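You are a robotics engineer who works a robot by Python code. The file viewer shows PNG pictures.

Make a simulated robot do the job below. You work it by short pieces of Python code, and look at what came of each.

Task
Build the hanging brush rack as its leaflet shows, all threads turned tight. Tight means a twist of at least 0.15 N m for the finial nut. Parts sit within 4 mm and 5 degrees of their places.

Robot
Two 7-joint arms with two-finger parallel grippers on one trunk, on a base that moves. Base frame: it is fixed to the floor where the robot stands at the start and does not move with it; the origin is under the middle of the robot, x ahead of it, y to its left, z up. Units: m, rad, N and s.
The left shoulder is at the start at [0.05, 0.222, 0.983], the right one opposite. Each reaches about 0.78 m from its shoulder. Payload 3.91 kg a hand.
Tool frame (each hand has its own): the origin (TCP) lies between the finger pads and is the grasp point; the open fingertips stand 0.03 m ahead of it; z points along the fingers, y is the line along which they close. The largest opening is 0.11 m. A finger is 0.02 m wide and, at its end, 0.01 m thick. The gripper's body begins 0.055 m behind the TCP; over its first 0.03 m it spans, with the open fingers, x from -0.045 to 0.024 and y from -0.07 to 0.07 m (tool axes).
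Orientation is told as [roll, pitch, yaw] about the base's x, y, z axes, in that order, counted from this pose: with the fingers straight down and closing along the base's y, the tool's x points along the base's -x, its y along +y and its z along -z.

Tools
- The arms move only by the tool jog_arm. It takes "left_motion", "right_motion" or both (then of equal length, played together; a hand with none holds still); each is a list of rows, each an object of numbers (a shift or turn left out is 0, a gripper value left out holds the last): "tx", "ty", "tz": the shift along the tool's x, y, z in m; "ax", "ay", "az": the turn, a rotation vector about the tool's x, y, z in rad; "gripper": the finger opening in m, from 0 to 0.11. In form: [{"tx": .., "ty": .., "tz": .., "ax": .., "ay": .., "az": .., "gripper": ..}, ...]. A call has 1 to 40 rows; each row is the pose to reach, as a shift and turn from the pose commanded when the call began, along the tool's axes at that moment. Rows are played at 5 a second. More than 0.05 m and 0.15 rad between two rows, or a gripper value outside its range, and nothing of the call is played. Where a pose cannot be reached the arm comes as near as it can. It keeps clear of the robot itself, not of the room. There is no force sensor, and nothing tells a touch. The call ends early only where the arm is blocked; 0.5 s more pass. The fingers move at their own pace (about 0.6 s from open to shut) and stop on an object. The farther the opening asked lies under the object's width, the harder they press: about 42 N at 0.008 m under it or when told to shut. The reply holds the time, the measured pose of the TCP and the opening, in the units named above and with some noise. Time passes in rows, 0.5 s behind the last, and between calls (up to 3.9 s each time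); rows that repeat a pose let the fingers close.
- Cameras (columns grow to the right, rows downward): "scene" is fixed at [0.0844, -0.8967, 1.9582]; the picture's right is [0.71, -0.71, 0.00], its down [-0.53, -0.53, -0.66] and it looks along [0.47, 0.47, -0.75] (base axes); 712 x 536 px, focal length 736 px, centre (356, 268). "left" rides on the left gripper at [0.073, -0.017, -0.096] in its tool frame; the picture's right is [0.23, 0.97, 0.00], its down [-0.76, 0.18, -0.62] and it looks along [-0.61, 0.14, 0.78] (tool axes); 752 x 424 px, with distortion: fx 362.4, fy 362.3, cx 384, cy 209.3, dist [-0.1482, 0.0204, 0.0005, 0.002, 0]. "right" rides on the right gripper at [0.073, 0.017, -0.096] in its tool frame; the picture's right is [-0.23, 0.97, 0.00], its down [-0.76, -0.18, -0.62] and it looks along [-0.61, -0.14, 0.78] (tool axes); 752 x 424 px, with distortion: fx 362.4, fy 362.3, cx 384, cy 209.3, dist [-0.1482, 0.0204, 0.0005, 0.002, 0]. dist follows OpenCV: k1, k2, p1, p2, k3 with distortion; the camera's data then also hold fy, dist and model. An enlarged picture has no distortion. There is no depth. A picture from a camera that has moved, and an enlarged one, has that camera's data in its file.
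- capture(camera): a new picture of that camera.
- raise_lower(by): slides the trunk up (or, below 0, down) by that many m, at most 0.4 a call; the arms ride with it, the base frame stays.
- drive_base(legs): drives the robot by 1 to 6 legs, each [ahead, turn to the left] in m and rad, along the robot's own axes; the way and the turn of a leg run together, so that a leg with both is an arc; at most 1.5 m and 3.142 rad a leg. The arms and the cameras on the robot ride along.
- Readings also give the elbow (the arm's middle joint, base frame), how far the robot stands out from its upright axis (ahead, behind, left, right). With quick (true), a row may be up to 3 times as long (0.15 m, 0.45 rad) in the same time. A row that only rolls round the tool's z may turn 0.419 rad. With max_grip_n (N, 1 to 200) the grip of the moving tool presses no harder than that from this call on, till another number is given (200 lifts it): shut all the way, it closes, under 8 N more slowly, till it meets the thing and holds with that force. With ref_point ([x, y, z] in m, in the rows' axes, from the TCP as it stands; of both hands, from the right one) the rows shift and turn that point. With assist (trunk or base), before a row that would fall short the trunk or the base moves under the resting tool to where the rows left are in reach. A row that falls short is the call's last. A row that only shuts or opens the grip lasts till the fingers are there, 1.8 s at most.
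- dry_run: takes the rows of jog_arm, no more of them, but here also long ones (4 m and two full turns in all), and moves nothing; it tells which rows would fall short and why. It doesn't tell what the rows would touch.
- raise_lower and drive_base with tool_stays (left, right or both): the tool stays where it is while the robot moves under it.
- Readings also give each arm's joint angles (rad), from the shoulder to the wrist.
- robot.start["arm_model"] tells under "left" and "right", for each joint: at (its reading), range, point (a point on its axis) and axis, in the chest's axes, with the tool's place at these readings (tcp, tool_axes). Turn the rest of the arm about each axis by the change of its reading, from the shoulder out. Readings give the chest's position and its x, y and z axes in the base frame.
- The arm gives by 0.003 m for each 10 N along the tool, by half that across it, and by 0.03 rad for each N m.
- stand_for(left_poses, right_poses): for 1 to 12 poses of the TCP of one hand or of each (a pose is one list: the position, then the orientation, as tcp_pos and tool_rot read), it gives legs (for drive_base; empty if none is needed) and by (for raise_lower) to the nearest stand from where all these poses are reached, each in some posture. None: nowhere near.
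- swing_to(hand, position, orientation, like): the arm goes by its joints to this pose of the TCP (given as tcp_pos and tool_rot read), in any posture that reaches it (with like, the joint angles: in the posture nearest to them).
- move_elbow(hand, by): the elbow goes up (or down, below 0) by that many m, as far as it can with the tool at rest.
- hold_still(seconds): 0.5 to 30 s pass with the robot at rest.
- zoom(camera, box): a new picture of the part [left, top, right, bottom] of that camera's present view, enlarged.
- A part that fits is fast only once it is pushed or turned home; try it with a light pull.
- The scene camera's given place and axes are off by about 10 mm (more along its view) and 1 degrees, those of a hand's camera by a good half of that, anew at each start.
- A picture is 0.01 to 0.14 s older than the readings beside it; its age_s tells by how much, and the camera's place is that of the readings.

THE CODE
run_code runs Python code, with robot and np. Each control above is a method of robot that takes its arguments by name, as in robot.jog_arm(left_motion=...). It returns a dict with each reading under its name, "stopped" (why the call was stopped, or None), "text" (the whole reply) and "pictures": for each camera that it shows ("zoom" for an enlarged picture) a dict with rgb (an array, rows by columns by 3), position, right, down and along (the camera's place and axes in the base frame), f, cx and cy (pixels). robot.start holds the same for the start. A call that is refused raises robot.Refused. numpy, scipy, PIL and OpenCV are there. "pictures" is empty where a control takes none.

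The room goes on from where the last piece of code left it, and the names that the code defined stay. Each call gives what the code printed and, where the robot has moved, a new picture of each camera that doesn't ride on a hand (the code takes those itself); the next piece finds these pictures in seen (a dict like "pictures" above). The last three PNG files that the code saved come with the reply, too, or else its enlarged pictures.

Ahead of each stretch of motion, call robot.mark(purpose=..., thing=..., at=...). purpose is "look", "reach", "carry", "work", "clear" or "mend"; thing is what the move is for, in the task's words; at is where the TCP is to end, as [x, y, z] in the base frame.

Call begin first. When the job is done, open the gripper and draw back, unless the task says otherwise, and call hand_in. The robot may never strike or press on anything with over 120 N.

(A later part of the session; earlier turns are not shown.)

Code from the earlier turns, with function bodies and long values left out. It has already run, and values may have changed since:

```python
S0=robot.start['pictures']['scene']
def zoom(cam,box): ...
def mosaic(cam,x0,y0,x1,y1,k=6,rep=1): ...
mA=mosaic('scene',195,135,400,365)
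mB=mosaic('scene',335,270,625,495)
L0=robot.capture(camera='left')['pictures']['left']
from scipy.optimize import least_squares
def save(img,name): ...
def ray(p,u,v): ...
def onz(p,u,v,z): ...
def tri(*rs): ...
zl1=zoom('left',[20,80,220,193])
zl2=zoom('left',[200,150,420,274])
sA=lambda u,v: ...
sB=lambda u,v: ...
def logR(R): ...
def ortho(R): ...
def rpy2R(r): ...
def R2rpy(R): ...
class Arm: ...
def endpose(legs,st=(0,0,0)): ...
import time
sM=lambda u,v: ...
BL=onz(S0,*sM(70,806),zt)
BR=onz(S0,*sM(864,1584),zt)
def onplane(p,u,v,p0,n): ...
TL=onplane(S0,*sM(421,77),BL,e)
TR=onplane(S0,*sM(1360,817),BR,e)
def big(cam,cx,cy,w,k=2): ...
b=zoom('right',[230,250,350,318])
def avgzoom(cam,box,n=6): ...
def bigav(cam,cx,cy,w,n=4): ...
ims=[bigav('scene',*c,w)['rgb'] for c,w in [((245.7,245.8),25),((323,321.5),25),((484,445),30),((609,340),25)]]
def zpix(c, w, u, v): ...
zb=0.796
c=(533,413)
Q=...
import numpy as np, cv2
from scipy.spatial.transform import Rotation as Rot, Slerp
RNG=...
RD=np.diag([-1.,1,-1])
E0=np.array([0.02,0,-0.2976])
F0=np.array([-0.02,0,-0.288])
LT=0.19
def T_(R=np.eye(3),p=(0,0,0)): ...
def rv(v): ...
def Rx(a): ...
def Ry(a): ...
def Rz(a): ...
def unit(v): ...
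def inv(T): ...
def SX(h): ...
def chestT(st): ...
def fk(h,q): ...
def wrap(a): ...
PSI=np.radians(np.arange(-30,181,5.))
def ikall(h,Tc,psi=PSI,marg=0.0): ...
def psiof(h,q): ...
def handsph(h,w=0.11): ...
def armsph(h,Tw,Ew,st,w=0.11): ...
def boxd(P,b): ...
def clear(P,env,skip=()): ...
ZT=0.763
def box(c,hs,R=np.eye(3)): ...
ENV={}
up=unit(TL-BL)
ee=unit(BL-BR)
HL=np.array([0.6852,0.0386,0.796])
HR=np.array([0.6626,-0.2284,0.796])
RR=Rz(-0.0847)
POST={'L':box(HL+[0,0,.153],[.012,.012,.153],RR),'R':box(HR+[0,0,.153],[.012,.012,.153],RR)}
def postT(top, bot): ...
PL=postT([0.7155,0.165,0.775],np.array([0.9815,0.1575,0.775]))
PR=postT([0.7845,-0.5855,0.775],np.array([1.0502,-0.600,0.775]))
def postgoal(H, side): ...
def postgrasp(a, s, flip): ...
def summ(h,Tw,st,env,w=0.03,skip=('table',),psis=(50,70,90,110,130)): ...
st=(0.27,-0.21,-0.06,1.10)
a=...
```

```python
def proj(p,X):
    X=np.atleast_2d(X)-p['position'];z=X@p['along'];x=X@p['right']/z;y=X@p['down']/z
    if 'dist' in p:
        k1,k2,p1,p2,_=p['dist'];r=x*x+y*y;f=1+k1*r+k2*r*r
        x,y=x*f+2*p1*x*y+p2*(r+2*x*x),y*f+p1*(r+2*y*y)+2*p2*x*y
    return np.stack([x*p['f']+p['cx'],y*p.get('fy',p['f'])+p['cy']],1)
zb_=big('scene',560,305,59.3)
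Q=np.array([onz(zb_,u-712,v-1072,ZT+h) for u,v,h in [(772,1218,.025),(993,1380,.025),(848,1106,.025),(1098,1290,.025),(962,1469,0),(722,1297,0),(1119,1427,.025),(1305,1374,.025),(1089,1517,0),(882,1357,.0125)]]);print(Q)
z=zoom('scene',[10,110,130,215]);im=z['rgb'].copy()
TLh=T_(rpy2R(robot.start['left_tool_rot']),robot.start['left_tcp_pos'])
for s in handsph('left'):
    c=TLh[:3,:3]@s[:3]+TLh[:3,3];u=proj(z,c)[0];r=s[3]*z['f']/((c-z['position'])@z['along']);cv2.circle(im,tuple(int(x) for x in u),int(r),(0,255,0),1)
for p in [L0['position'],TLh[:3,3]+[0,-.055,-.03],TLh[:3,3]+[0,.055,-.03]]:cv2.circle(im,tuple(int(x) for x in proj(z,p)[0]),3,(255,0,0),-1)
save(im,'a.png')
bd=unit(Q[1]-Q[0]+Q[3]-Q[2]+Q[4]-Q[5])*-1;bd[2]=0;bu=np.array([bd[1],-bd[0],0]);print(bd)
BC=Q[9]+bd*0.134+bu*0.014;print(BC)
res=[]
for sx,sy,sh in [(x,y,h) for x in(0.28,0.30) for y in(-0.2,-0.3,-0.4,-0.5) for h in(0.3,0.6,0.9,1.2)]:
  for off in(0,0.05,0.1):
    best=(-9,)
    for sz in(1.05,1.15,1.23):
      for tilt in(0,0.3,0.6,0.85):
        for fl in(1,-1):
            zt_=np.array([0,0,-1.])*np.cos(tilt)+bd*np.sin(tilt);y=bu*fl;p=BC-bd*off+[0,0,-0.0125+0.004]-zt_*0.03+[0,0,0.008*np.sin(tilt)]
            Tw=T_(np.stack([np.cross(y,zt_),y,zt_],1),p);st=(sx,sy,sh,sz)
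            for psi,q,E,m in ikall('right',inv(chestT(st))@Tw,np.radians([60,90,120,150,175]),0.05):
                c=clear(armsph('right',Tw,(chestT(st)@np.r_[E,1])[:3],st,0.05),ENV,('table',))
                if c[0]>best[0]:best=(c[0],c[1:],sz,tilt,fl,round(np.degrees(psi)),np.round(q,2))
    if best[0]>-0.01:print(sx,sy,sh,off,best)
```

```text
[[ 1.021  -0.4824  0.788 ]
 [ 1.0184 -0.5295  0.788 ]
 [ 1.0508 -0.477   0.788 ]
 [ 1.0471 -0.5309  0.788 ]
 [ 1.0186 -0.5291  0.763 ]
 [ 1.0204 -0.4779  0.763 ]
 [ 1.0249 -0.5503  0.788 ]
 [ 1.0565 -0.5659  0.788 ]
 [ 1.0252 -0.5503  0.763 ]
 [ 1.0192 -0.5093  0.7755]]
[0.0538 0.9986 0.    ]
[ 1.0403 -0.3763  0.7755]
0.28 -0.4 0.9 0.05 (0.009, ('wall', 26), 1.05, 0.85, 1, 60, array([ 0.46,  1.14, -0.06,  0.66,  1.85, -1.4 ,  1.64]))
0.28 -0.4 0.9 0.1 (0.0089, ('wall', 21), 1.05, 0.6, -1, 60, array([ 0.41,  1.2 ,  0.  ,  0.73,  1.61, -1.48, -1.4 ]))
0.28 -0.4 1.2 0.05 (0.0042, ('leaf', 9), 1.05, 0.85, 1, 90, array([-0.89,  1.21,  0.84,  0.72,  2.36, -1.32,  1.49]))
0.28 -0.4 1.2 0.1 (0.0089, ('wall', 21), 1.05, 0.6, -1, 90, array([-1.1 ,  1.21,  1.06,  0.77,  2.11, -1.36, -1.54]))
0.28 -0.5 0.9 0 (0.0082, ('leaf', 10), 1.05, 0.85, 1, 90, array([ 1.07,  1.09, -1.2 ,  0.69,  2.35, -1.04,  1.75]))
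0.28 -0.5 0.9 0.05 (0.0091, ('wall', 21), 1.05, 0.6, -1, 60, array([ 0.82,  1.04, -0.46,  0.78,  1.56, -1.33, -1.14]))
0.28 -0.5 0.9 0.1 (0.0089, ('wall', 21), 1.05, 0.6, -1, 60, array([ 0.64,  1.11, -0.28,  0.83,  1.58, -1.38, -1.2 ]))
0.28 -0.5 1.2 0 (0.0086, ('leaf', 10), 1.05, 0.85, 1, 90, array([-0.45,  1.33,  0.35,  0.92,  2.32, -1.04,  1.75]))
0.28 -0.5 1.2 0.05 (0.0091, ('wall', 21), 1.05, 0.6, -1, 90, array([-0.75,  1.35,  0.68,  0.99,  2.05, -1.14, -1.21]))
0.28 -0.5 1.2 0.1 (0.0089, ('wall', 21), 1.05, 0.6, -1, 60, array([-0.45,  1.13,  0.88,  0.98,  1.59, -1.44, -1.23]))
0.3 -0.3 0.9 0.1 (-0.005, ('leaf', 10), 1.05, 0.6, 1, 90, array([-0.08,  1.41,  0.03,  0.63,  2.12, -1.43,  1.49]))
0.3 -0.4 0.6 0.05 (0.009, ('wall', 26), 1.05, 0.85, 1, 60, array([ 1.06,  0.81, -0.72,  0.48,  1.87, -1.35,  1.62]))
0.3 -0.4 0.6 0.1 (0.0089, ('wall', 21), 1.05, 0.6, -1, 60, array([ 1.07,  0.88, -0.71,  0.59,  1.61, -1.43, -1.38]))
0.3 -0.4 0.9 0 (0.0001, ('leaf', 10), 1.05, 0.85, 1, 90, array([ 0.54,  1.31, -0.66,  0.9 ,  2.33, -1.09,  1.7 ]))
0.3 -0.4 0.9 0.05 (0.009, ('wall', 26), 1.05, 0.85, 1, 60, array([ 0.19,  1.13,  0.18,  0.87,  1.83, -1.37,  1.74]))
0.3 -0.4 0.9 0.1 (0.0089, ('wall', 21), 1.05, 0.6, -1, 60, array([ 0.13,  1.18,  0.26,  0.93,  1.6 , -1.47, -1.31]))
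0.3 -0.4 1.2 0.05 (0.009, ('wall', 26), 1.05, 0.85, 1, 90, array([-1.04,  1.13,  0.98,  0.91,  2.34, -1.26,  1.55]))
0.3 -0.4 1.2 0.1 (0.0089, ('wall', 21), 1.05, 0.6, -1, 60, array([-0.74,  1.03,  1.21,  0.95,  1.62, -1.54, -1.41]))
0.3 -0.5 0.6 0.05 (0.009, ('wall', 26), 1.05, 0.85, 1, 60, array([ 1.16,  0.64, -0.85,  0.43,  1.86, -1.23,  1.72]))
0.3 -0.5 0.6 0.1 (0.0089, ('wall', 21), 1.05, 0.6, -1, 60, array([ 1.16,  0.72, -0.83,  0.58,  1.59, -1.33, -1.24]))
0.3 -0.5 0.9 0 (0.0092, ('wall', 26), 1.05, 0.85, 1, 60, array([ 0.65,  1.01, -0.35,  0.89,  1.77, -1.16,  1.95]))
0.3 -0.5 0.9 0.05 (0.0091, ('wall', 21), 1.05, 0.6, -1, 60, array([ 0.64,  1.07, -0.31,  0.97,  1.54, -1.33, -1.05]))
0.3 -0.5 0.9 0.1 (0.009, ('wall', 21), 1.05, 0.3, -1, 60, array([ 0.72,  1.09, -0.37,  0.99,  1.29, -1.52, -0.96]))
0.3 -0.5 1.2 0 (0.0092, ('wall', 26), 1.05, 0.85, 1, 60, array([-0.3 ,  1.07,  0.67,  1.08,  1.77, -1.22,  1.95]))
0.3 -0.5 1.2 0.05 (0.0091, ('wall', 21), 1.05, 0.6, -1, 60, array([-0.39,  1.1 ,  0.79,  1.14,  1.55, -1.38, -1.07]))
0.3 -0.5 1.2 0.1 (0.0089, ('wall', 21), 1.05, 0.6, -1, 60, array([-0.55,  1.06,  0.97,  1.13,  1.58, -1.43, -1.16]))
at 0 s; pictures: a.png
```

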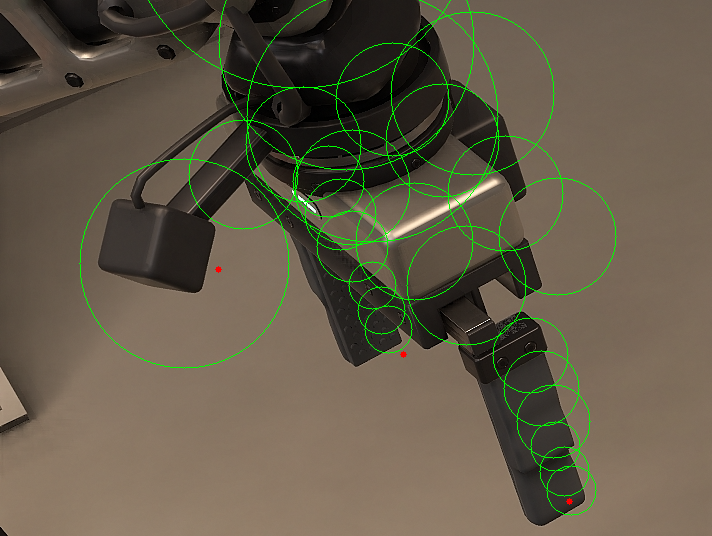

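```python
def handsph(h,w=0.11):
    L=[(0,0,-.19,.055),(0,0,-.14,.040),(0,0,-.11,.040),(-.035,0,-.10,.024),(.082,-.019*SX(h),-.108,.025),(.05,-.01*SX(h),-.12,.014)]
    for y in(-.038,-.013,.013,.038):
        for x in(-.027,.008):L.append((x,y,-.073,.02))
    for sg in(1,-1):
        for z in(-.055,-.038,-.018):L.append((0,sg*(w/2+.008),z,.013))
        for z in(0,.012,.021):L.append((0,sg*(w/2+.005),z,.009))
    return np.array(L)
def bestc(h,Tw,st,env,w=0.03,skip=('table','ltable'),psis=(70,90,110,130),br=None):
    o=[]
    for psi,q,E,m in ikall(h,inv(chestT(st))@Tw,np.radians(psis)):
        if q[1]>1.9 or q[5]<0: continue
        c=clear(armsph(h,Tw,(chestT(st)@np.r_[E,1])[:3],st,w),env,skip);o.append(f"{np.degrees(psi):.0f}:m{m:.2f},{c[0]:.3f}{c[1]}{c[2]}")
    return ' '.join(o)
for st in[(0.2,-0.22,-0.05,1.05),(0.2,-0.22,-0.05,1.15),(0.25,-0.22,-0.05,1.15),(0.25,-0.27,-0.05,1.15)]:
    print(st)
    for a,s in((0.6,0.22),(0.6,0.235)):
        G=postgrasp(a,s,0)
        print(' a,s',a,s)
        print('  R pick ',bestc('right',PR@G,st,ENV,0.05))
        print('  L pick ',bestc('left',PL@G,st,ENV,0.05))
        print('  L->HR (L stands)',bestc('left',postgoal(HR,1)@G,st,{'p':POST['L']}))
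        print('  R->HL (R stands)',bestc('right',postgoal(HL,-1)@G,st,{'p':POST['R']}))
```

```text
(0.2, -0.22, -0.05, 1.05)
 a,s 0.6 0.22
  R pick  70:m0.28,0.009leaf29 90:m0.40,0.009leaf29 110:m0.49,0.009leaf29 130:m0.13,0.009leaf29
  L pick  70:m0.24,0.042block1 90:m0.40,0.043block1 110:m0.36,0.051base36
  L->HR (L stands) 70:m0.82,0.001p12 90:m0.87,0.006p12 110:m0.56,0.017p12 130:m0.17,0.030p13
  R->HL (R stands) 70:m0.18,-0.019p11 90:m0.22,-0.013p11 110:m0.22,-0.001p11 130:m0.17,0.007p12
 a,s 0.6 0.235
  R pick  70:m0.31,0.009leaf30 90:m0.45,0.009leaf30 110:m0.55,0.009leaf30 130:m0.10,0.009leaf30
  L pick  70:m0.25,0.038block1 90:m0.42,0.038block1 110:m0.31,0.050base36
  L->HR (L stands) 70:m0.80,0.003p11 90:m0.89,0.014p12 110:m0.57,0.026p12 130:m0.18,0.038p14
  R->HL (R stands) 70:m0.17,-0.012p11 90:m0.21,-0.003p11 110:m0.21,0.009p11 130:m0.16,0.018p12
(0.2, -0.22, -0.05, 1.15)
 a,s 0.6 0.22
  R pick  70:m0.23,0.009leaf29 90:m0.37,0.009leaf29 110:m0.49,0.009leaf29 130:m0.24,0.009leaf29
  L pick  70:m0.19,0.051base36 90:m0.40,0.051base36 110:m0.64,0.051base36 130:m0.09,0.051base36
  L->HR (L stands) 70:m0.83,0.005p12 90:m0.83,0.011p12 110:m0.53,0.022p12 130:m0.15,0.031p14
  R->HL (R stands) 70:m0.22,-0.011p11 90:m0.24,-0.002p11 110:m0.22,0.007p12 130:m0.15,0.016p12
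 a,s 0.6 0.235
  R pick  70:m0.27,0.009leaf30 90:m0.43,0.009leaf30 110:m0.58,0.009leaf30 130:m0.22,0.009leaf30
  L pick  70:m0.21,0.050base36 90:m0.43,0.050base36 110:m0.67,0.050base36 130:m0.06,0.050base36
  L->HR (L stands) 70:m0.83,0.012p12 90:m0.83,0.020p12 110:m0.54,0.033p12 130:m0.15,0.038p14
  R->HL (R stands) 70:m0.22,-0.002p11 90:m0.24,0.009p11 110:m0.22,0.019p12 130:m0.15,0.028p12
(0.25, -0.22, -0.05, 1.15)
 a,s 0.6 0.22
  R pick  70:m0.35,0.009leaf29 90:m0.55,0.009leaf29 110:m0.63,0.009leaf29 130:m0.17,0.009leaf29
  L pick  70:m0.24,0.051base36 90:m0.48,0.051base36 110:m0.53,0.051base36
  L->HR (L stands) 70:m0.60,-0.003p11 90:m0.60,0.005p12 110:m0.49,0.018p12 130:m0.11,0.031p14
  R->HL (R stands) 70:m0.29,-0.025p11 90:m0.32,-0.009p11 110:m0.29,0.006p12 130:m0.20,0.017p12
 a,s 0.6 0.235
  R pick  70:m0.37,0.009leaf30 90:m0.59,0.009leaf30 110:m0.62,0.009leaf30 130:m0.14,0.009leaf30
  L pick  70:m0.24,0.050base36 90:m0.50,0.050base36 110:m0.49,0.050base36
  L->HR (L stands) 70:m0.60,0.002p11 90:m0.60,0.016p12 110:m0.50,0.030p12 130:m0.11,0.038p14
  R->HL (R stands) 70:m0.29,-0.013p11 90:m0.32,0.004p11 110:m0.29,0.019p12 130:m0.21,0.029p12
(0.25, -0.27, -0.05, 1.15)
 a,s 0.6 0.22
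  R pick  70:m0.40,0.009leaf29 90:m0.53,0.009leaf29 110:m0.59,0.009leaf29 130:m0.16,0.009leaf29
  L pick  70:m0.03,0.051base36 90:m0.24,0.051base36 110:m0.48,0.051base36
  L->HR (L stands) 70:m0.58,0.004p12 90:m0.58,0.011p12 110:m0.41,0.023p12
  R->HL (R stands) 70:m0.12,-0.021p11 90:m0.13,-0.008p11 110:m0.11,0.005p12 130:m0.04,0.014p12
 a,s 0.6 0.235
  R pick  70:m0.38,0.009leaf30 90:m0.49,0.009leaf30 110:m0.56,0.009leaf30 130:m0.14,0.009leaf30
  L pick  70:m0.04,0.050base36 90:m0.25,0.050base36 110:m0.51,0.050base36
  L->HR (L stands) 70:m0.58,0.010p11 90:m0.58,0.020p12 110:m0.41,0.034p12
  R->HL (R stands) 70:m0.11,-0.009p11 90:m0.13,0.004p11 110:m0.11,0.017p12 130:m0.05,0.026p12
at 0 s; pictures: none, as the robot has not moved
```

```python
def pose6(T): return [float(v) for v in np.r_[T[:3,3],R2rpy(T[:3,:3])]]
def probe(x,y,h,zc=0.982):
    C=chestT((x,y,h,zc));kw={}
    for hand in('left','right'):
        s=SX(hand);L=[]
        for az in(-0.2,0.5,1.4,2.0):
            d=np.array([np.cos(az),s*np.sin(az),0]);W=np.array([0.05,0.2222*s,0])+d*0.565
            xx=np.array([0,0,-1.]);T=T_(np.stack([xx,np.cross(d,xx),d],1),W+d*0.19);L.append(pose6(C@T))
        kw[hand+'_poses']=L
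    r=robot.stand_for(**kw)
    return None if r['legs'] is None else (endpose(r['legs'],(0,0,0)).round(3),r['by'])
for s in[(0,0,0),(0,0,-0.524),(0,0,-0.785),(0,0,-1.047),(0,0,-1.571),(0.075,0,-0.785),(0.15,0,-0.785),(0.225,0,-0.785),(0.3,0,-0.524),(0.3,0,-0.785),(0,0.075,0),(0.3,0.075,0),(0.3,-0.45,0.785),(0.3,-0.45,0),(0.3,-0.525,0.785),(0.3,-0.3,1.571),(0.375,-0.15,0),(0.375,-0.15,-1.571)]:
    print(s,probe(*s))
```

```text
code15:9: UserWarning: Gimbal lock detected. Setting third angle to zero since it is not possible to uniquely determine all angles.
  xx=np.array([0,0,-1.]);T=T_(np.stack([xx,np.cross(d,xx),d],1),W+d*0.19);L.append(pose6(C@T))
(0, 0, 0) None
(0, 0, -0.524) None
(0, 0, -0.785) None
(0, 0, -1.047) None
(0, 0, -1.571) None
(0.075, 0, -0.785) None
(0.15, 0, -0.785) None
(0.225, 0, -0.785) None
(0.3, 0, -0.524) None
(0.3, 0, -0.785) None
(0, 0.075, 0) None
(0.3, 0.075, 0) None
(0.3, -0.45, 0.785) None
(0.3, -0.45, 0) None
(0.3, -0.525, 0.785) None
(0.3, -0.3, 1.571) None
(0.375, -0.15, 0) None
(0.375, -0.15, -1.571) None
at 0 s; pictures: scene
```

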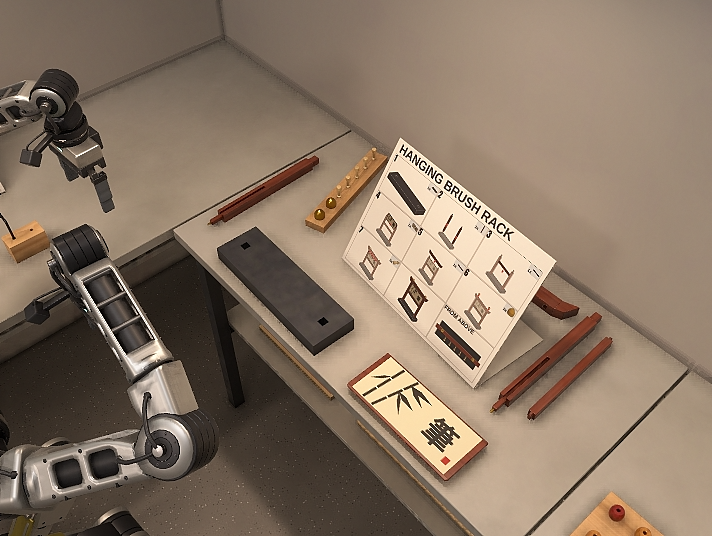

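```python
def probe(x,y,h,zc=0.982,D=0.555):
    C=chestT((x,y,h,zc));kw={}
    for hand in('left','right'):
        s=SX(hand);L=[]
        for az in(0,0.7,1.4):
            d=np.array([np.cos(az),s*np.sin(az),0]);W=np.array([0.05,0.2222*s,-0.05])+d*D
            L.append(pose6(C@T_(Rz(az*s)@RD,W-[0,0,.19])))
        kw[hand+'_poses']=L
    r=robot.stand_for(**kw)
    return None if r['legs'] is None else (endpose(r['legs'],(0,0,0)).round(3),r['by'])
for s in[(0,0,0),(0,0,-0.524),(0,0,-0.785),(0,0,-1.047),(0,0,-1.571),(0.075,0,-0.785),(0.15,0,-0.785),(0.225,0,-0.785),(0.3,0,-0.524),(0.3,0,-0.785),(0,0.075,0),(0.3,0.075,0),(0.3,-0.45,0.785),(0.3,-0.45,0),(0.3,-0.525,0.785),(0.3,-0.3,1.571),(0.375,-0.15,0),(0.375,-0.15,-1.571)]:
    print(s,probe(*s))
```

```text
(0, 0, 0) (array([0.15, 0.  , 0.  ]), 0.0)
(0, 0, -0.524) (array([ 0.   ,  0.   , -0.524]), 0.0)
(0, 0, -0.785) None
(0, 0, -1.047) (array([ 0.   ,  0.   , -1.047]), 0.0)
(0, 0, -1.571) (array([-0.   , -0.15 , -1.571]), 0.0)
(0.075, 0, -0.785) None
(0.15, 0, -0.785) None
(0.225, 0, -0.785) None
(0.3, 0, -0.524) (array([ 0.3  ,  0.   , -0.524]), 0.0)
(0.3, 0, -0.785) None
(0, 0.075, 0) (array([0.15 , 0.075, 0.   ]), 0.0)
(0.3, 0.075, 0) None
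(0.3, -0.45, 0.785) None
(0.3, -0.45, 0) (array([ 0.3 , -0.45,  0.  ]), 0.0)
(0.3, -0.525, 0.785) None
(0.3, -0.3, 1.571) (array([ 0.3  , -0.15 ,  1.571]), 0.0)
(0.375, -0.15, 0) None
(0.375, -0.15, -1.571) None
at 0 s; pictures: scene
```

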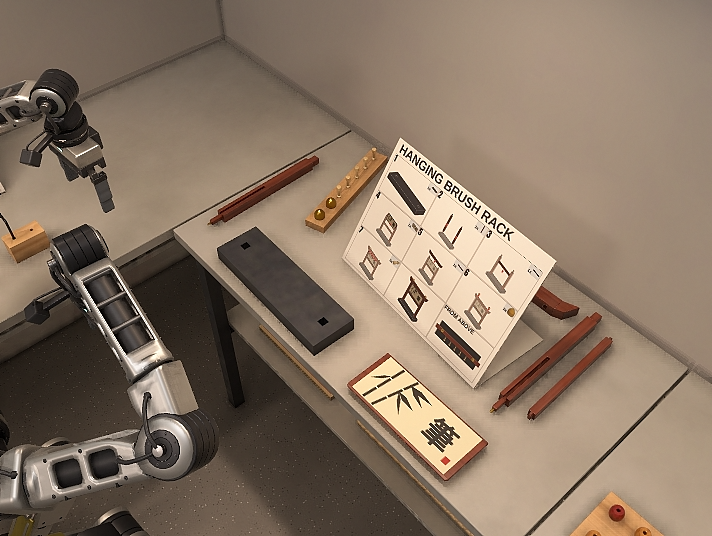

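```python
LOG=[];LAST=dict(robot.start)
def upd(r,show=True):
    global LAST
    LAST=r;LOG.append({k:v for k,v in r.items() if k!='pictures'})
    if show:
        print('t',r['clock'],'stopped',r['stopped'],'base',r['robot x, y, heading'],'chest',r['chest position'],'out',r['stands out'])
        for h in('left','right'):
            q=r[h+'_joint angles'];print(' ',h,r[h+'_tcp_pos'],r[h+'_tool_rot'],'w',r[h+'_width'],'q',q,'psi %.0f'%np.degrees(psiof(h,q)))
    return r
def tcpT(r,h): return T_(rpy2R(r[h+'_tool_rot']),r[h+'_tcp_pos'])
def stance(r=None):
    r=r or LAST;c=r['chest position'];return (c[0],c[1],r['robot x, y, heading'][2],c[2])
f=lambda p:endpose([[p[0],-p[1]],[p[0],p[1]-0.05]],(0,0,0))[:2]-[0.22,-0.23]
p=least_squares(f,[0.17,1.4]).x;legs=[[float(p[0]),float(-p[1])],[float(p[0]),float(p[1]-0.05)]];print(legs)
robot.mark(purpose="reach",thing="post",at=[0.80,-0.587,0.795])
r=upd(robot.raise_lower(by=0.14,tool_stays='both'))
V1={h:robot.capture(camera=h)['pictures'][h] for h in('left','right')}
r=upd(robot.drive_base(legs=legs));print(r['text'])
V2={h:robot.capture(camera=h)['pictures'][h] for h in('left','right')}
save(np.vstack([V2['left']['rgb'],V2['right']['rgb']]),'a.png')
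```

```text
[[0.17664014437395012, -1.5901483991130978], [0.17664014437395012, 1.5401483991130978]]
t 2.6 stopped None base [-0.0044, 0.0, 0.001] chest [-0.0002, 0.0003, 1.1223] out [0.499, 0.293, 0.444, 0.505]
  left [0.4511, 0.1485, 1.0611] [0.001, 0.0, 0.001] w 0.11 q [1.965, 0.621, -1.688, 1.639, -1.244, 1.663, -2.126] psi 99
  right [0.3002, -0.1627, 1.0365] [0.0, -0.002, 0.0] w 0.1101 q [1.772, 0.89, -1.36, 2.299, -1.229, 1.754, -1.689] psi 87
t 10.7 stopped None base [0.2173, -0.2313, -0.075] chest [0.216, -0.2307, 1.1222] out [0.499, 0.293, 0.444, 0.505]
  left [0.677, -0.1183, 1.0611] [-0.002, -0.001, -0.072] w 0.11 q [1.965, 0.623, -1.684, 1.639, -1.244, 1.667, -2.126] psi 99
  right [0.5022, -0.4158, 1.0376] [-0.002, -0.003, -0.073] w 0.1101 q [1.772, 0.892, -1.358, 2.299, -1.227, 1.756, -1.689] psi 87
clock: 10.7
left_tcp_pos: [0.677, -0.1183, 1.0611]
left_tool_rot: [-0.002, -0.001, -0.072]
left_width: 0.11
left_joint angles: [1.965, 0.623, -1.684, 1.639, -1.244, 1.667, -2.126]
left_elbow: [0.5266, 0.1265, 1.2177]
right_tcp_pos: [0.5022, -0.4158, 1.0376]
right_tool_rot: [-0.002, -0.003, -0.073]
right_width: 0.1101
right_joint angles: [1.772, 0.892, -1.358, 2.299, -1.227, 1.756, -1.689]
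right_elbow: [0.4301, -0.6884, 1.1659]
trunk travel left (down, up): [-0.364, 0.118]
robot x, y, heading: [0.2173, -0.2313, -0.075]
stands out: [0.499, 0.293, 0.444, 0.505]
chest position: [0.216, -0.2307, 1.1222]
chest axes: [[0.9973, -0.073, 0.0002], [0.073, 0.9973, -0.0002], [-0.0002, 0.0002, 1.0]]
at 11 s; pictures: scene, a.png
```

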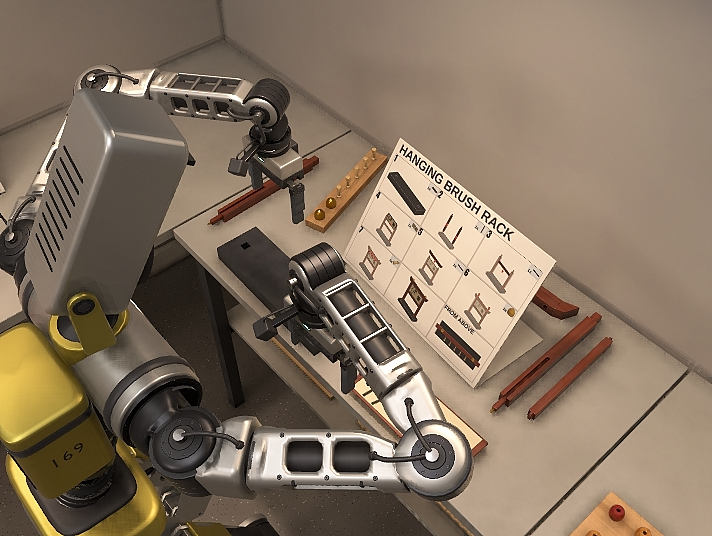

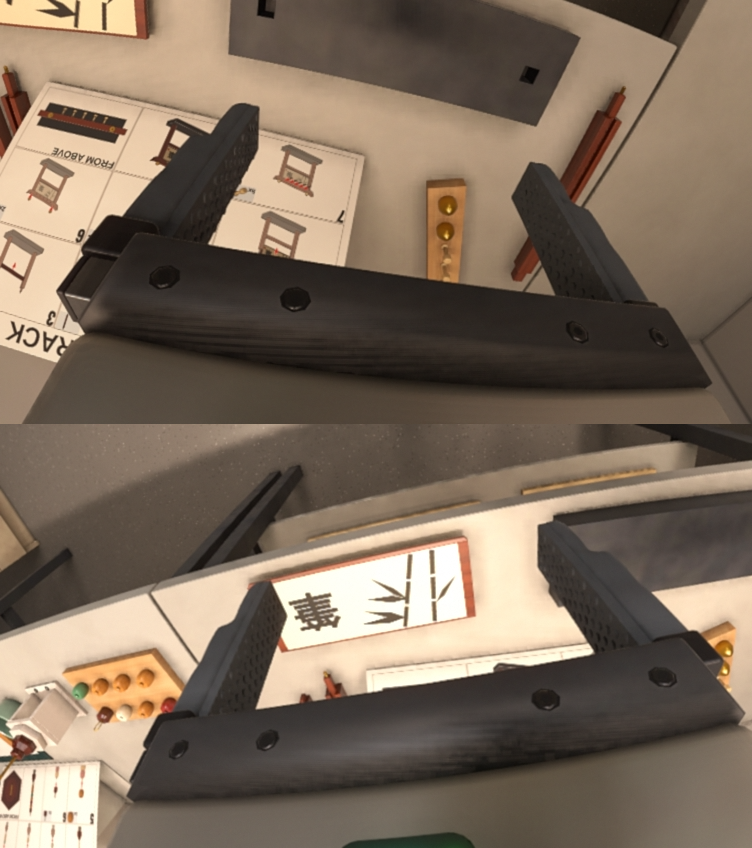

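```python
open('/workdir/vis.py','w').write('''
import numpy as np, cv2
from PIL import Image
from scipy.optimize import least_squares
CORR={'scene':np.zeros(6),'left':np.zeros(6),'right':np.zeros(6)}
def dT(d): return T_(rv(d[3:6]),d[:3])
class View:
    def __init__(s,cam,pic=None,read=None):
        s.cam=cam;s.base=pic if pic is not None else robot.capture(camera=cam)['pictures'][cam];b=s.base
        s.T0=T_(ortho(np.stack([b['right'],b['down'],b['along']],1)),b['position']);s.tiles=[];s.d=np.zeros(6)
        s.read={k:v for k,v in (read or LAST).items() if k!='pictures'}
    def add(s,z): s.tiles.append({'rgb':z['rgb'],'f':z['f'],'cx':z['cx']-.5,'cy':z['cy']-.5});return s
    def T(s,c=None,d=None): return s.T0@dT(s.d if d is None else d)@dT(CORR[s.cam] if c is None else c)
    def norm(s,X,T=None):
        T=s.T() if T is None else T;Y=(np.atleast_2d(X)-T[:3,3])@T[:3,:3];return Y[:,:2]/Y[:,2:]
    def n2b(s,n):
        b=s.base;x,y=n[:,0],n[:,1]
        if 'dist' in b:
            k1,k2,p1,p2,_=b['dist'];r=x*x+y*y;f=1+k1*r+k2*r*r
            x,y=x*f+2*p1*x*y+p2*(r+2*x*x),y*f+p1*(r+2*y*y)+2*p2*x*y
        return np.stack([x*b['f']+b['cx'],y*b['f']+b['cy']],1)
    def b2n(s,uv):
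        b=s.base;uv=np.atleast_2d(np.array(uv,float))
        if 'dist' in b:
            K=np.array([[b['f'],0,b['cx']],[0,b['f'],b['cy']],[0,0,1]])
            return cv2.undistortPointsIter(uv[:,None],K,np.array(b['dist']),None,None,(3,100,1e-9))[:,0]
        return (uv-[b['cx'],b['cy']])/b['f']
    def cover(s,box,k=4):
        H,W=s.base['rgb'].shape[:2];w,h=W/k,H/k;x0,y0,x1,y1=box
        x0,y0,x1,y1=max(x0,0),max(y0,0),min(x1,W),min(y1,H)
        if x1<=x0 or y1<=y0:return s
        def ax(a,b,l,M):
            if b-a<=l:return [min(max((a+b-l)/2,0),M-l)]
            return np.linspace(a,b-l,int(np.ceil((b-a-l)/(l*.8)))+1)
        for x in ax(x0,x1,w,W):
            for y in ax(y0,y1,h,H):s.add(robot.zoom(camera=s.cam,box=[float(x),float(y),float(x+w),float(y+h)])['pictures']['zoom'])
        return s
    def around(s,X,k=6,pad=10):
        u=s.n2b(s.norm(X));return s.cover([u[:,0].min()-pad,u[:,1].min()-pad,u[:,0].max()+pad,u[:,1].max()+pad],k)
    def pick(s,n,m=8):
        best=-np.ones(len(n),int);sc=np.full(len(n),-1e9)
        for i,t in enumerate(s.tiles):
            H,W=t['rgb'].shape[:2];u=n*t['f']+[t['cx'],t['cy']];e=np.minimum(np.minimum(u[:,0],W-1-u[:,0]),np.minimum(u[:,1],H-1-u[:,1]))
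            c=np.where(e>=m,round(t['f']/s.base['f'])*1000+np.minimum(e,400),-1e9);b=c>sc;best[b]=i;sc[b]=c[b]
        return best
    def sample(s,n,idx):
        "n: (N,M,2), idx (N,)"
        out=np.zeros(n.shape[:2]+(3,),np.float32)
        for i in np.unique(idx):
            k=idx==i
            if i<0:u=s.n2b(n[k].reshape(-1,2)).reshape(-1,n.shape[1],2)-.5;im=s.base['rgb']
            else:t=s.tiles[i];u=n[k]*t['f']+[t['cx'],t['cy']];im=t['rgb']
            u=u.astype(np.float32);out[k]=cv2.remap(im.astype(np.float32),u[...,0],u[...,1],cv2.INTER_LINEAR)
        return out
    def crop(s,c,f,size=(700,500),gam=1):
        "c: centre in normalized coordinates"
        return Crop(s,np.array(c,float).ravel(),f,size,gam)
    def at(s,X,mm,size=(700,500),gam=1):
        X=np.array(X,float);T=s.T();return s.crop(s.norm(X)[0],((X-T[:3,3])@T[:3,2])/(mm*1e-3),size,gam)
    def ray(s,n):
        T=s.T();return T[:3,3],unit(T[:3,:3]@np.r_[n,1])
class Crop:
    def __init__(s,v,c,f,size,gam):
        s.v=v;s.f=f;s.c=np.array(size)/2-c*f;W,H=size
        n=(np.stack(np.meshgrid(np.arange(W),np.arange(H)),-1)-s.c)/f
        idx=v.pick(n.reshape(-1,2),1).reshape(H,W);im=np.zeros((H,W,3),np.uint8)
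        for i in np.unique(idx):
            if i<0:u=v.n2b(n.reshape(-1,2)).reshape(H,W,2)-.5;src=v.base['rgb']
            else:t=v.tiles[i];u=n*t['f']+[t['cx'],t['cy']];src=t['rgb']
            u=u.astype(np.float32);r=cv2.remap(src,u[...,0],u[...,1],cv2.INTER_CUBIC);im[idx==i]=r[idx==i]
        if gam!=1:im=(255*(im/255.)**gam).astype(np.uint8)
        s.im=im
    def n(s,u,v): return (np.array([u,v],float)-s.c)/s.f
    def px(s,X): return s.v.norm(X)*s.f+s.c
    def ray(s,u,v): return s.v.ray(s.n(u,v))
    def dots(s,X,col=(0,255,0),r=2):
        for u in s.px(X):
            if np.abs(u).max()<1e4:cv2.circle(s.im,(int(u[0]*16),int(u[1]*16)),r*16,col,-1,cv2.LINE_AA,4)
        return s
    def ndots(s,n,col=(0,255,0),r=1):
        for u in n*s.f+s.c:
            if np.abs(u).max()<1e4:cv2.circle(s.im,(int(u[0]*16),int(u[1]*16)),r*16,col,-1,cv2.LINE_AA,4)
        return s
    def line(s,X,col=(0,255,0),closed=False):
        cv2.polylines(s.im,[(s.px(X)*16).clip(-1e6,1e6).astype(np.int32)],closed,col,1,cv2.LINE_AA,4);return s
def grid(ims,nc=2):
    ims=[i.im if hasattr(i,'im') else i for i in ims];ims+= [np.zeros_like(ims[0])]*(-len(ims)%nc)
    return np.vstack([np.hstack(ims[i:i+nc]) for i in range(0,len(ims),nc)])
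''')
exec(open('/workdir/vis.py').read())
vS=View('scene',S0,robot.start)
for m_,x0,y0 in((mA,195,135),(mB,335,270),(m if False else np.array(Image.open('mos.png')),330,125)):
    vS.tiles.append({'rgb':m_,'f':736.3*6,'cx':(356-x0)*6-.5,'cy':(268-y0)*6-.5})
vL0=View('left',L0,robot.start).add(zl1).add(zl2)
t=time.time()
vL2=View('left').cover([0,0,700,290],4);vR2=View('right').cover([130,80,752,290],4);vS2=View('scene').cover([215,130,370,400],5)
print(time.time()-t,len(vL2.tiles),len(vR2.tiles))
cL2=vL2.crop([-0.2,-0.2],850,(2000,820));cR2=vR2.crop([0.25,-0.08],1100,(2000,700))
save(cL2.im,'a.png');save(cR2.im,'b.png')
```

```text
18.743244886398315 20 12
at 11 s; pictures: a.png, b.png
```

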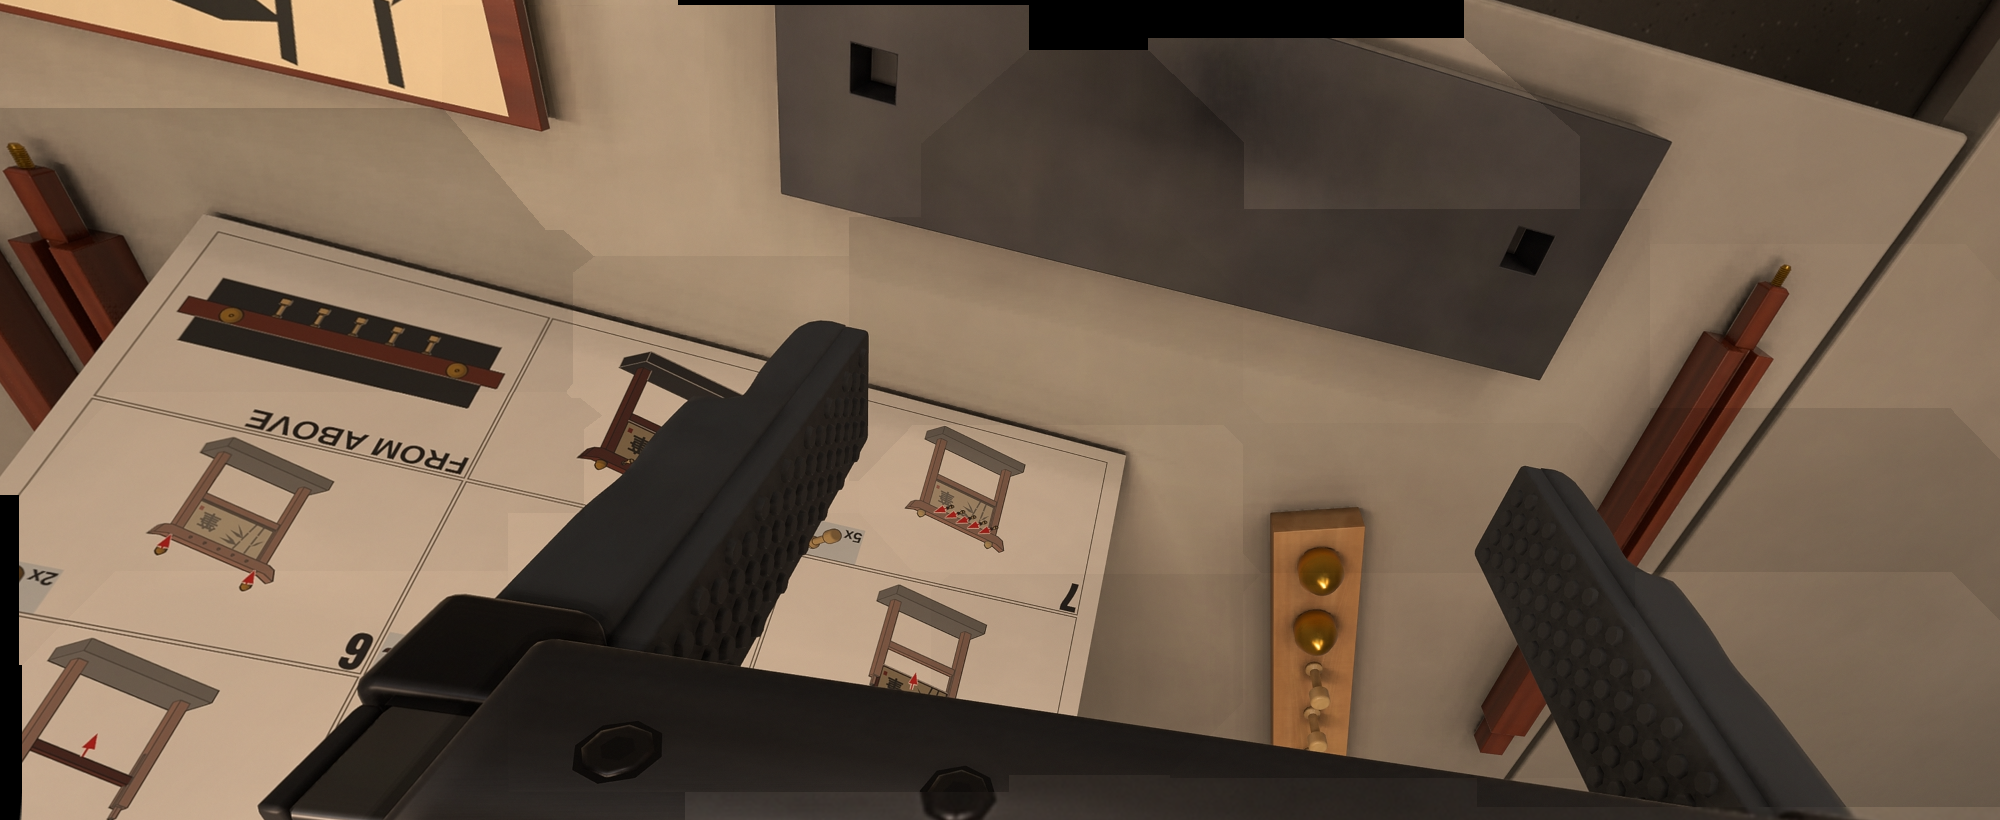

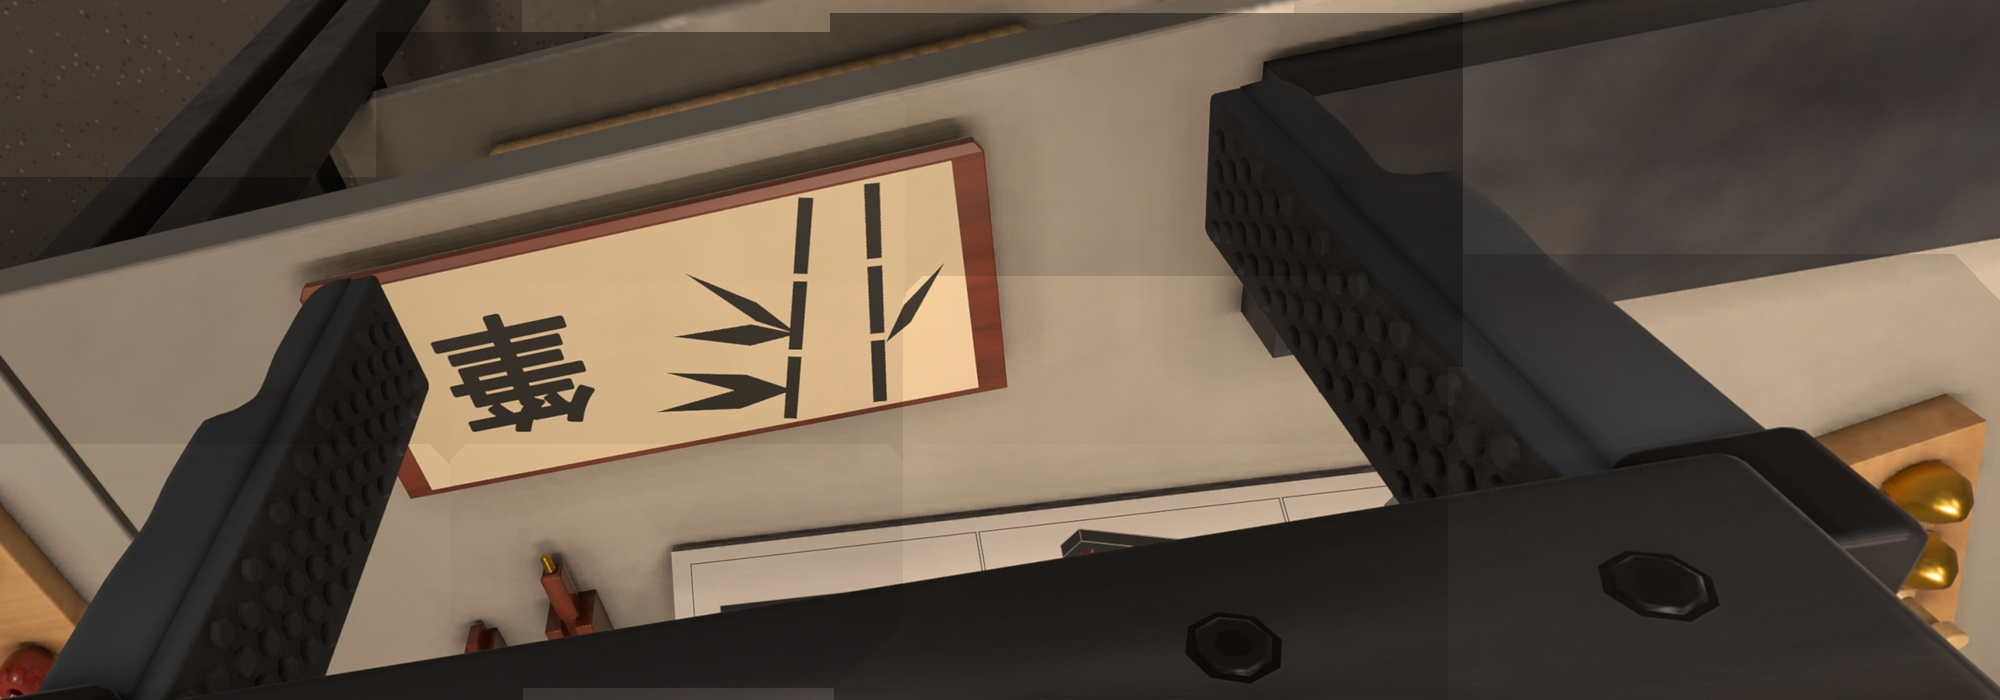

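```python
from scipy.interpolate import CubicSpline, PchipInterpolator
from scipy.spatial.transform import RotationSpline
def curve(keys,n=400,smooth=True):
    P=np.array([k[:3,3] for k in keys]);Rs=Rot.from_matrix([k[:3,:3] for k in keys])
    seg=np.maximum(np.maximum(np.linalg.norm(np.diff(P,axis=0),axis=1)/0.05,(Rs[:-1].inv()*Rs[1:]).magnitude()/0.15),1e-3)
    s=np.r_[0,np.cumsum(seg)];u=np.linspace(0,s[-1],n)
    if smooth and len(keys)>2:
        p=PchipInterpolator(s,P)(u)
        qs=Rs.as_quat()
        for i in range(1,len(qs)):
            if qs[i]@qs[i-1]<0:qs[i]*=-1
        R=Rot.from_quat(PchipInterpolator(s,qs)(u))
    else:
        p=np.stack([np.interp(u,s,P[:,i]) for i in range(3)],1);R=Slerp(s,Rs)(u)
    d=np.r_[0,np.cumsum(np.maximum(np.maximum(np.linalg.norm(np.diff(p,axis=0),axis=1)/0.05,(R[:-1].inv()*R[1:]).magnitude()/0.15),1e-9))]
    return p,R,d
def prof(n,e=0.25):
    t=(np.arange(n)+.5)/n;v=np.minimum(1,np.minimum(t,1-t)/e+0.15);return np.cumsum(v)/v.sum()
def nrows(keys,speed=0.85):
    d=curve(keys)[2][-1];n=1
    while np.diff(np.r_[0,prof(n)]).max()*d>speed:n+=1
    return n
def poses(keys,n=None,speed=0.85,smooth=True):
    p,R,d=curve(keys,smooth=smooth);n=n or nrows(keys,speed);u=np.clip(prof(n)*d[-1],0,d[-1])
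    Rm=Slerp(d,R)(u).as_matrix();pp=np.stack([np.interp(u,d,p[:,i]) for i in range(3)],1)
    return [T_(Rm[i],pp[i]) for i in range(n)]
def torows(T0,Ts,grip=None):
    rows=[]
    for i,T in enumerate(Ts):
        D=inv(T0)@T;a=logR(D[:3,:3]);r=dict(zip(('tx','ty','tz','ax','ay','az'),[round(float(v),5) for v in np.r_[D[:3,3],a]]))
        g=grip[i] if isinstance(grip,(list,np.ndarray)) else grip
        if g is not None:r['gripper']=float(g)
        rows.append(r)
    return rows
def simpath(h,Ts,env,w=0.05,held=None,skip=(),st=None,q0=None,show=True,psi=None):
    st=st or stance();C=chestT(st);q=np.array(q0 if q0 is not None else LAST[h+'_joint angles']);out=[]
    for T in Ts:
        p0=psiof(h,q) if psi is None else np.radians(psi)
        c=ikall(h,inv(C)@T,p0+np.radians(np.arange(-12,12.1,1.5) if psi is None else np.array([0.])),-0.3)
        if not c:print('unreachable',T[:3,3]);return None
        ps,q,E,m=min(c,key=lambda r:np.sum((r[1]-q)**2)+50*max(0,0.1-r[3])**2)
        P=armsph(h,T,(C@np.r_[E,1])[:3],st,w);cl=clear(P,env,skip);ch=None
        if held is not None:
            H=held.copy();H[:,:3]=H[:,:3]@T[:3,:3].T+T[:3,3];ch=clear(H,env,skip)
        out.append((q,m,cl,ch,ps))
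    if show:
        for i in sorted(set(list(range(0,len(Ts),max(1,len(Ts)//7)))+[len(Ts)-1,int(np.argmin([o[2][0] for o in out])),int(np.argmin([o[1] for o in out]))])):
            o=out[i];print(' ',h,i,Ts[i][:3,3].round(3),o[0].round(2),'psi%.0f m%.2f'%(np.degrees(o[4]),o[1]),o[2],o[3] or '')
    return out
def cur(h): return tcpT(LAST,h)
def jog(left=None,right=None,gl=None,gr=None,dry=False,show=True,**kw):
    a={}
    if left is not None:a['left_motion']=torows(cur('left'),left,gl)
    if right is not None:a['right_motion']=torows(cur('right'),right,gr)
    if dry:return robot.dry_run(**a)['text']
    r=upd(robot.jog_arm(**a,**kw),show)
    for h,Ts in(('left',left),('right',right)):
        if Ts is not None and show:
            T=cur(h);print('   err',h,((T[:3,3]-Ts[-1][:3,3])*1e3).round(1),(logR(T[:3,:3]@Ts[-1][:3,:3].T)*1e3).round(0))
    ex=[l for l in r['text'].split('\n') if l.split(':')[0] not in robot.start and l.strip()]
    if ex:print('  EXTRA',ex)
    return r
def sh(T,d): T=T.copy();T[:3,3]+=np.array(d);return T
def camT(h):
    s=SX(h);R=ortho(np.array([[.228*s,.9737,0],[-.761,.178*s,-.624],[-.608,.142*s,.781]]).T);return T_(R,[.0725,-.017*s,-.096])
def lookpose(h,target,az,tilt,dist,n=(0.02,-0.1)):
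    R=Rz(az)@Ry(-tilt)@RD;Tc=camT(h);d=R@Tc[:3,:3]@unit([n[0],n[1],1]);return T_(R,np.array(target)-d*dist-R@Tc[:3,3])
ENV['panel']=box([0.650,-0.489,0.773],[0.052,0.129,0.010],Rz(-0.058))
ENV['postL']=box([0.845,0.161,0.775],[0.165,0.012,0.012],Rz(-0.028))
ENV['postR']=box([0.912,-0.592,0.775],[0.165,0.012,0.012],Rz(-0.055))
ENV['rail']=box([0.917,-0.644,0.773],[0.128,0.008,0.010],Rz(-0.045))
GR=postgrasp(0.66,0.215,0);gR=PR@GR;preR=sh(gR,[-0.045,0,0.06])
obsL=lookpose('left',HL+[0,0,0.01],-0.55,0.35,0.30);print(obsL[:3,3],preR[:3,3])
kR=[cur('right'),preR];kL=[cur('left'),obsL];n=max(nrows(kR),nrows(kL));pR=poses(kR,n);pL=poses(kL,n)
simpath('right',pR+[gR],ENV,0.048);simpath('left',pL,ENV,0.11);print(jog(pL,pR,dry=True))
```

```text
[0.5582 0.0861 0.9233] [ 0.7749 -0.5874  0.8551]
  right 0 [ 0.512 -0.422  1.031] [ 1.76  0.91 -1.37  2.29 -1.28  1.75 -1.73] psi87 m0.22 (0.2345, 'panel', 33) 
  right 1 [ 0.533 -0.435  1.017] [ 1.73  0.95 -1.41  2.27 -1.39  1.71 -1.81] psi87 m0.24 (0.2139, 'panel', 33) 
  right 2 [ 0.563 -0.454  0.997] [ 1.68  1.   -1.45  2.24 -1.54  1.65 -1.91] psi87 m0.28 (0.1868, 'panel', 33) 
  right 3 [ 0.593 -0.473  0.977] [ 1.61  1.03 -1.47  2.18 -1.68  1.58 -2.  ] psi87 m0.33 (0.1641, 'panel', 33) 
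  right 4 [ 0.624 -0.492  0.956] [ 1.58  1.06 -1.53  2.12 -1.79  1.47 -2.08] psi89 m0.39 (0.1443, 'panel', 39) 
  right 5 [ 0.654 -0.511  0.936] [ 1.55  1.07 -1.58  2.04 -1.9   1.35 -2.15] psi90 m0.47 (0.1247, 'panel', 39) 
  right 6 [ 0.684 -0.53   0.916] [ 1.51  1.07 -1.61  1.95 -1.99  1.22 -2.2 ] psi92 m0.56 (0.1051, 'panel', 39) 
  right 7 [ 0.714 -0.549  0.896] [ 1.46  1.05 -1.64  1.84 -2.07  1.09 -2.24] psi93 m0.67 (0.085, 'leaf', 33) 
  right 8 [ 0.744 -0.568  0.876] [ 1.41  1.02 -1.65  1.71 -2.13  0.95 -2.27] psi95 m0.73 (0.0478, 'leaf', 33) 
  right 9 [ 0.765 -0.581  0.862] [ 1.39  0.99 -1.67  1.62 -2.17  0.84 -2.29] psi96 m0.70 (0.0277, 'leaf', 33) 
  right 10 [ 0.775 -0.587  0.855] [ 1.36  0.98 -1.66  1.56 -2.18  0.8  -2.3 ] psi96 m0.68 (0.0232, 'leaf', 33) 
  right 11 [ 0.82  -0.587  0.795] [ 1.26  0.78 -1.66  1.22 -2.14  0.64 -2.4 ] psi98 m0.60 (0.006, 'rail', 39) 
  left 0 [ 0.673 -0.111  1.056] [ 1.97  0.66 -1.69  1.69 -1.26  1.64 -2.13] psi99 m0.36 (0.2293, 'base', 33) 
  left 1 [ 0.664 -0.095  1.045] [ 1.95  0.74 -1.69  1.79 -1.3   1.62 -2.15] psi97 m0.39 (0.2184, 'base', 33) 
  left 2 [ 0.65  -0.073  1.03 ] [ 1.93  0.86 -1.69  1.91 -1.35  1.58 -2.2 ] psi96 m0.43 (0.2028, 'base', 33) 
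  left 3 [ 0.637 -0.05   1.015] [ 1.91  0.97 -1.69  2.02 -1.41  1.54 -2.26] psi94 m0.46 (0.1875, 'base', 33) 
  left 4 [ 0.624 -0.027  1.   ] [ 1.89  1.1  -1.7   2.12 -1.47  1.5  -2.33] psi93 m0.39 (0.1722, 'base', 33) 
  left 5 [ 0.611 -0.005  0.985] [ 1.85  1.23 -1.7   2.21 -1.53  1.46 -2.42] psi91 m0.31 (0.1572, 'base', 33) 
  left 6 [0.598 0.018 0.969] [ 1.78  1.36 -1.67  2.27 -1.59  1.42 -2.53] psi90 m0.24 (0.1427, 'base', 33) 
  left 7 [0.585 0.04  0.954] [ 1.8   1.5  -1.75  2.33 -1.63  1.35 -2.67] psi90 m0.19 (0.13, 'base', 33) 
  left 8 [0.572 0.063 0.939] [ 1.74  1.63 -1.74  2.36 -1.67  1.28 -2.82] psi90 m0.16 (0.1217, 'base', 33) 
  left 9 [0.563 0.079 0.928] [ 1.76  1.73 -1.81  2.37 -1.69  1.23 -2.95] psi90 m0.06 (0.119, 'base', 33) 
  left 10 [0.558 0.086 0.923] [ 1.65  1.77 -1.73  2.37 -1.69  1.18 -3.  ] psi91 m-0.00 (0.1187, 'base', 33) 
every row is in reach
at 11 s; pictures: scene
```

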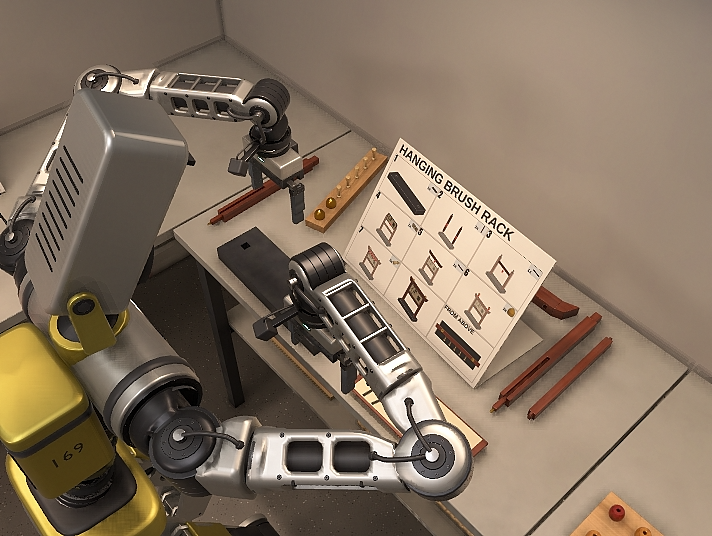

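```python
for az,tilt,dist in[(-0.25,0.3,0.30),(-0.15,0.3,0.30),(-0.2,0.15,0.30),(-0.2,0.3,0.27)]:
    o=lookpose('left',HL+[0,0,0.01],az,tilt,dist,(-0.14,-0.12));c=(o@camT('left'))[:3,3]
    out=simpath('left',poses([cur('left'),o]),ENV,0.11,show=False)[-1]
    print(o[:3,3],c,np.degrees(np.arctan2(*(HL-c)[1::-1])).round(),out[0].round(2),np.degrees(out[4]),out[1:3])
```

```text
[0.5631 0.0921 0.9292] [0.4642 0.0998 0.9995] -15.0 [ 2.04  1.73 -2.05  2.38 -1.78  1.35 -2.64] 86.58039837178404 (np.float64(0.1362391875547595), (0.113, 'block', 1))
[0.5583 0.0796 0.9292] [0.4592 0.0774 0.9995] -10.0 [ 1.79  1.68 -1.83  2.43 -1.81  1.33 -2.45] 89.58039837178394 (np.float64(0.08669688938395081), (0.1246, 'block', 1))
[0.58   0.0819 0.9475] [0.4923 0.0824 1.0316] -13.0 [ 1.89  1.53 -1.85  2.25 -1.62  1.47 -2.54] 89.58039837178393 (np.float64(0.26082489165137845), (0.135, 'base', 39))
[0.5829 0.0809 0.9099] [0.4838 0.0836 0.9801] -13.0 [ 1.79  1.61 -1.91  2.33 -1.84  1.24 -2.51] 92.58039837178396 (np.float64(0.18545583093059426), (0.0995, 'base', 39))
at 11 s; pictures: none, as the robot has not moved
```

```python
obsL=lookpose('left',HL+[0,0,0.01],-0.25,0.2,0.29,(-0.14,-0.12))
kL=[cur('left'),obsL];n=max(nrows(kR),nrows(kL));pR=poses(kR,n);pL=poses(kL,n)
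robot.mark(purpose="reach",thing="post",at=gR[:3,3].round(3).tolist())
r=jog(pL,pR,gr=0.046)
vL3=View('left');vR3=View('right')
save(np.vstack([vL3.base['rgb'],vR3.base['rgb']]),'a.png')
```

```text
t 13.5 stopped None base [0.2174, -0.2313, -0.075] chest [0.2162, -0.2308, 1.1206] out [0.609, 0.293, 0.582, 0.521]
  left [0.5816, 0.0886, 0.9357] [0.002, -0.2, -0.247] w 0.11 q [1.817, 1.573, -1.812, 2.264, -1.669, 1.401, -2.616] psi 90
  right [0.7743, -0.5885, 0.8555] [0.003, -0.654, -0.055] w 0.0458 q [1.309, 0.986, -1.583, 1.566, -2.183, 0.824, -2.334] psi 94
   err left [-0.7  1.6  1.1] [ 2. -0.  3.]
   err right [-0.6 -1.1  0.4] [3. 6. 1.]
  EXTRA ["left joints allow a turn about the tool's z of: [0.349, -5.585]", "right joints allow a turn about the tool's z of: [6.109, -1.047]"]
at 14 s; pictures: scene, a.png
```

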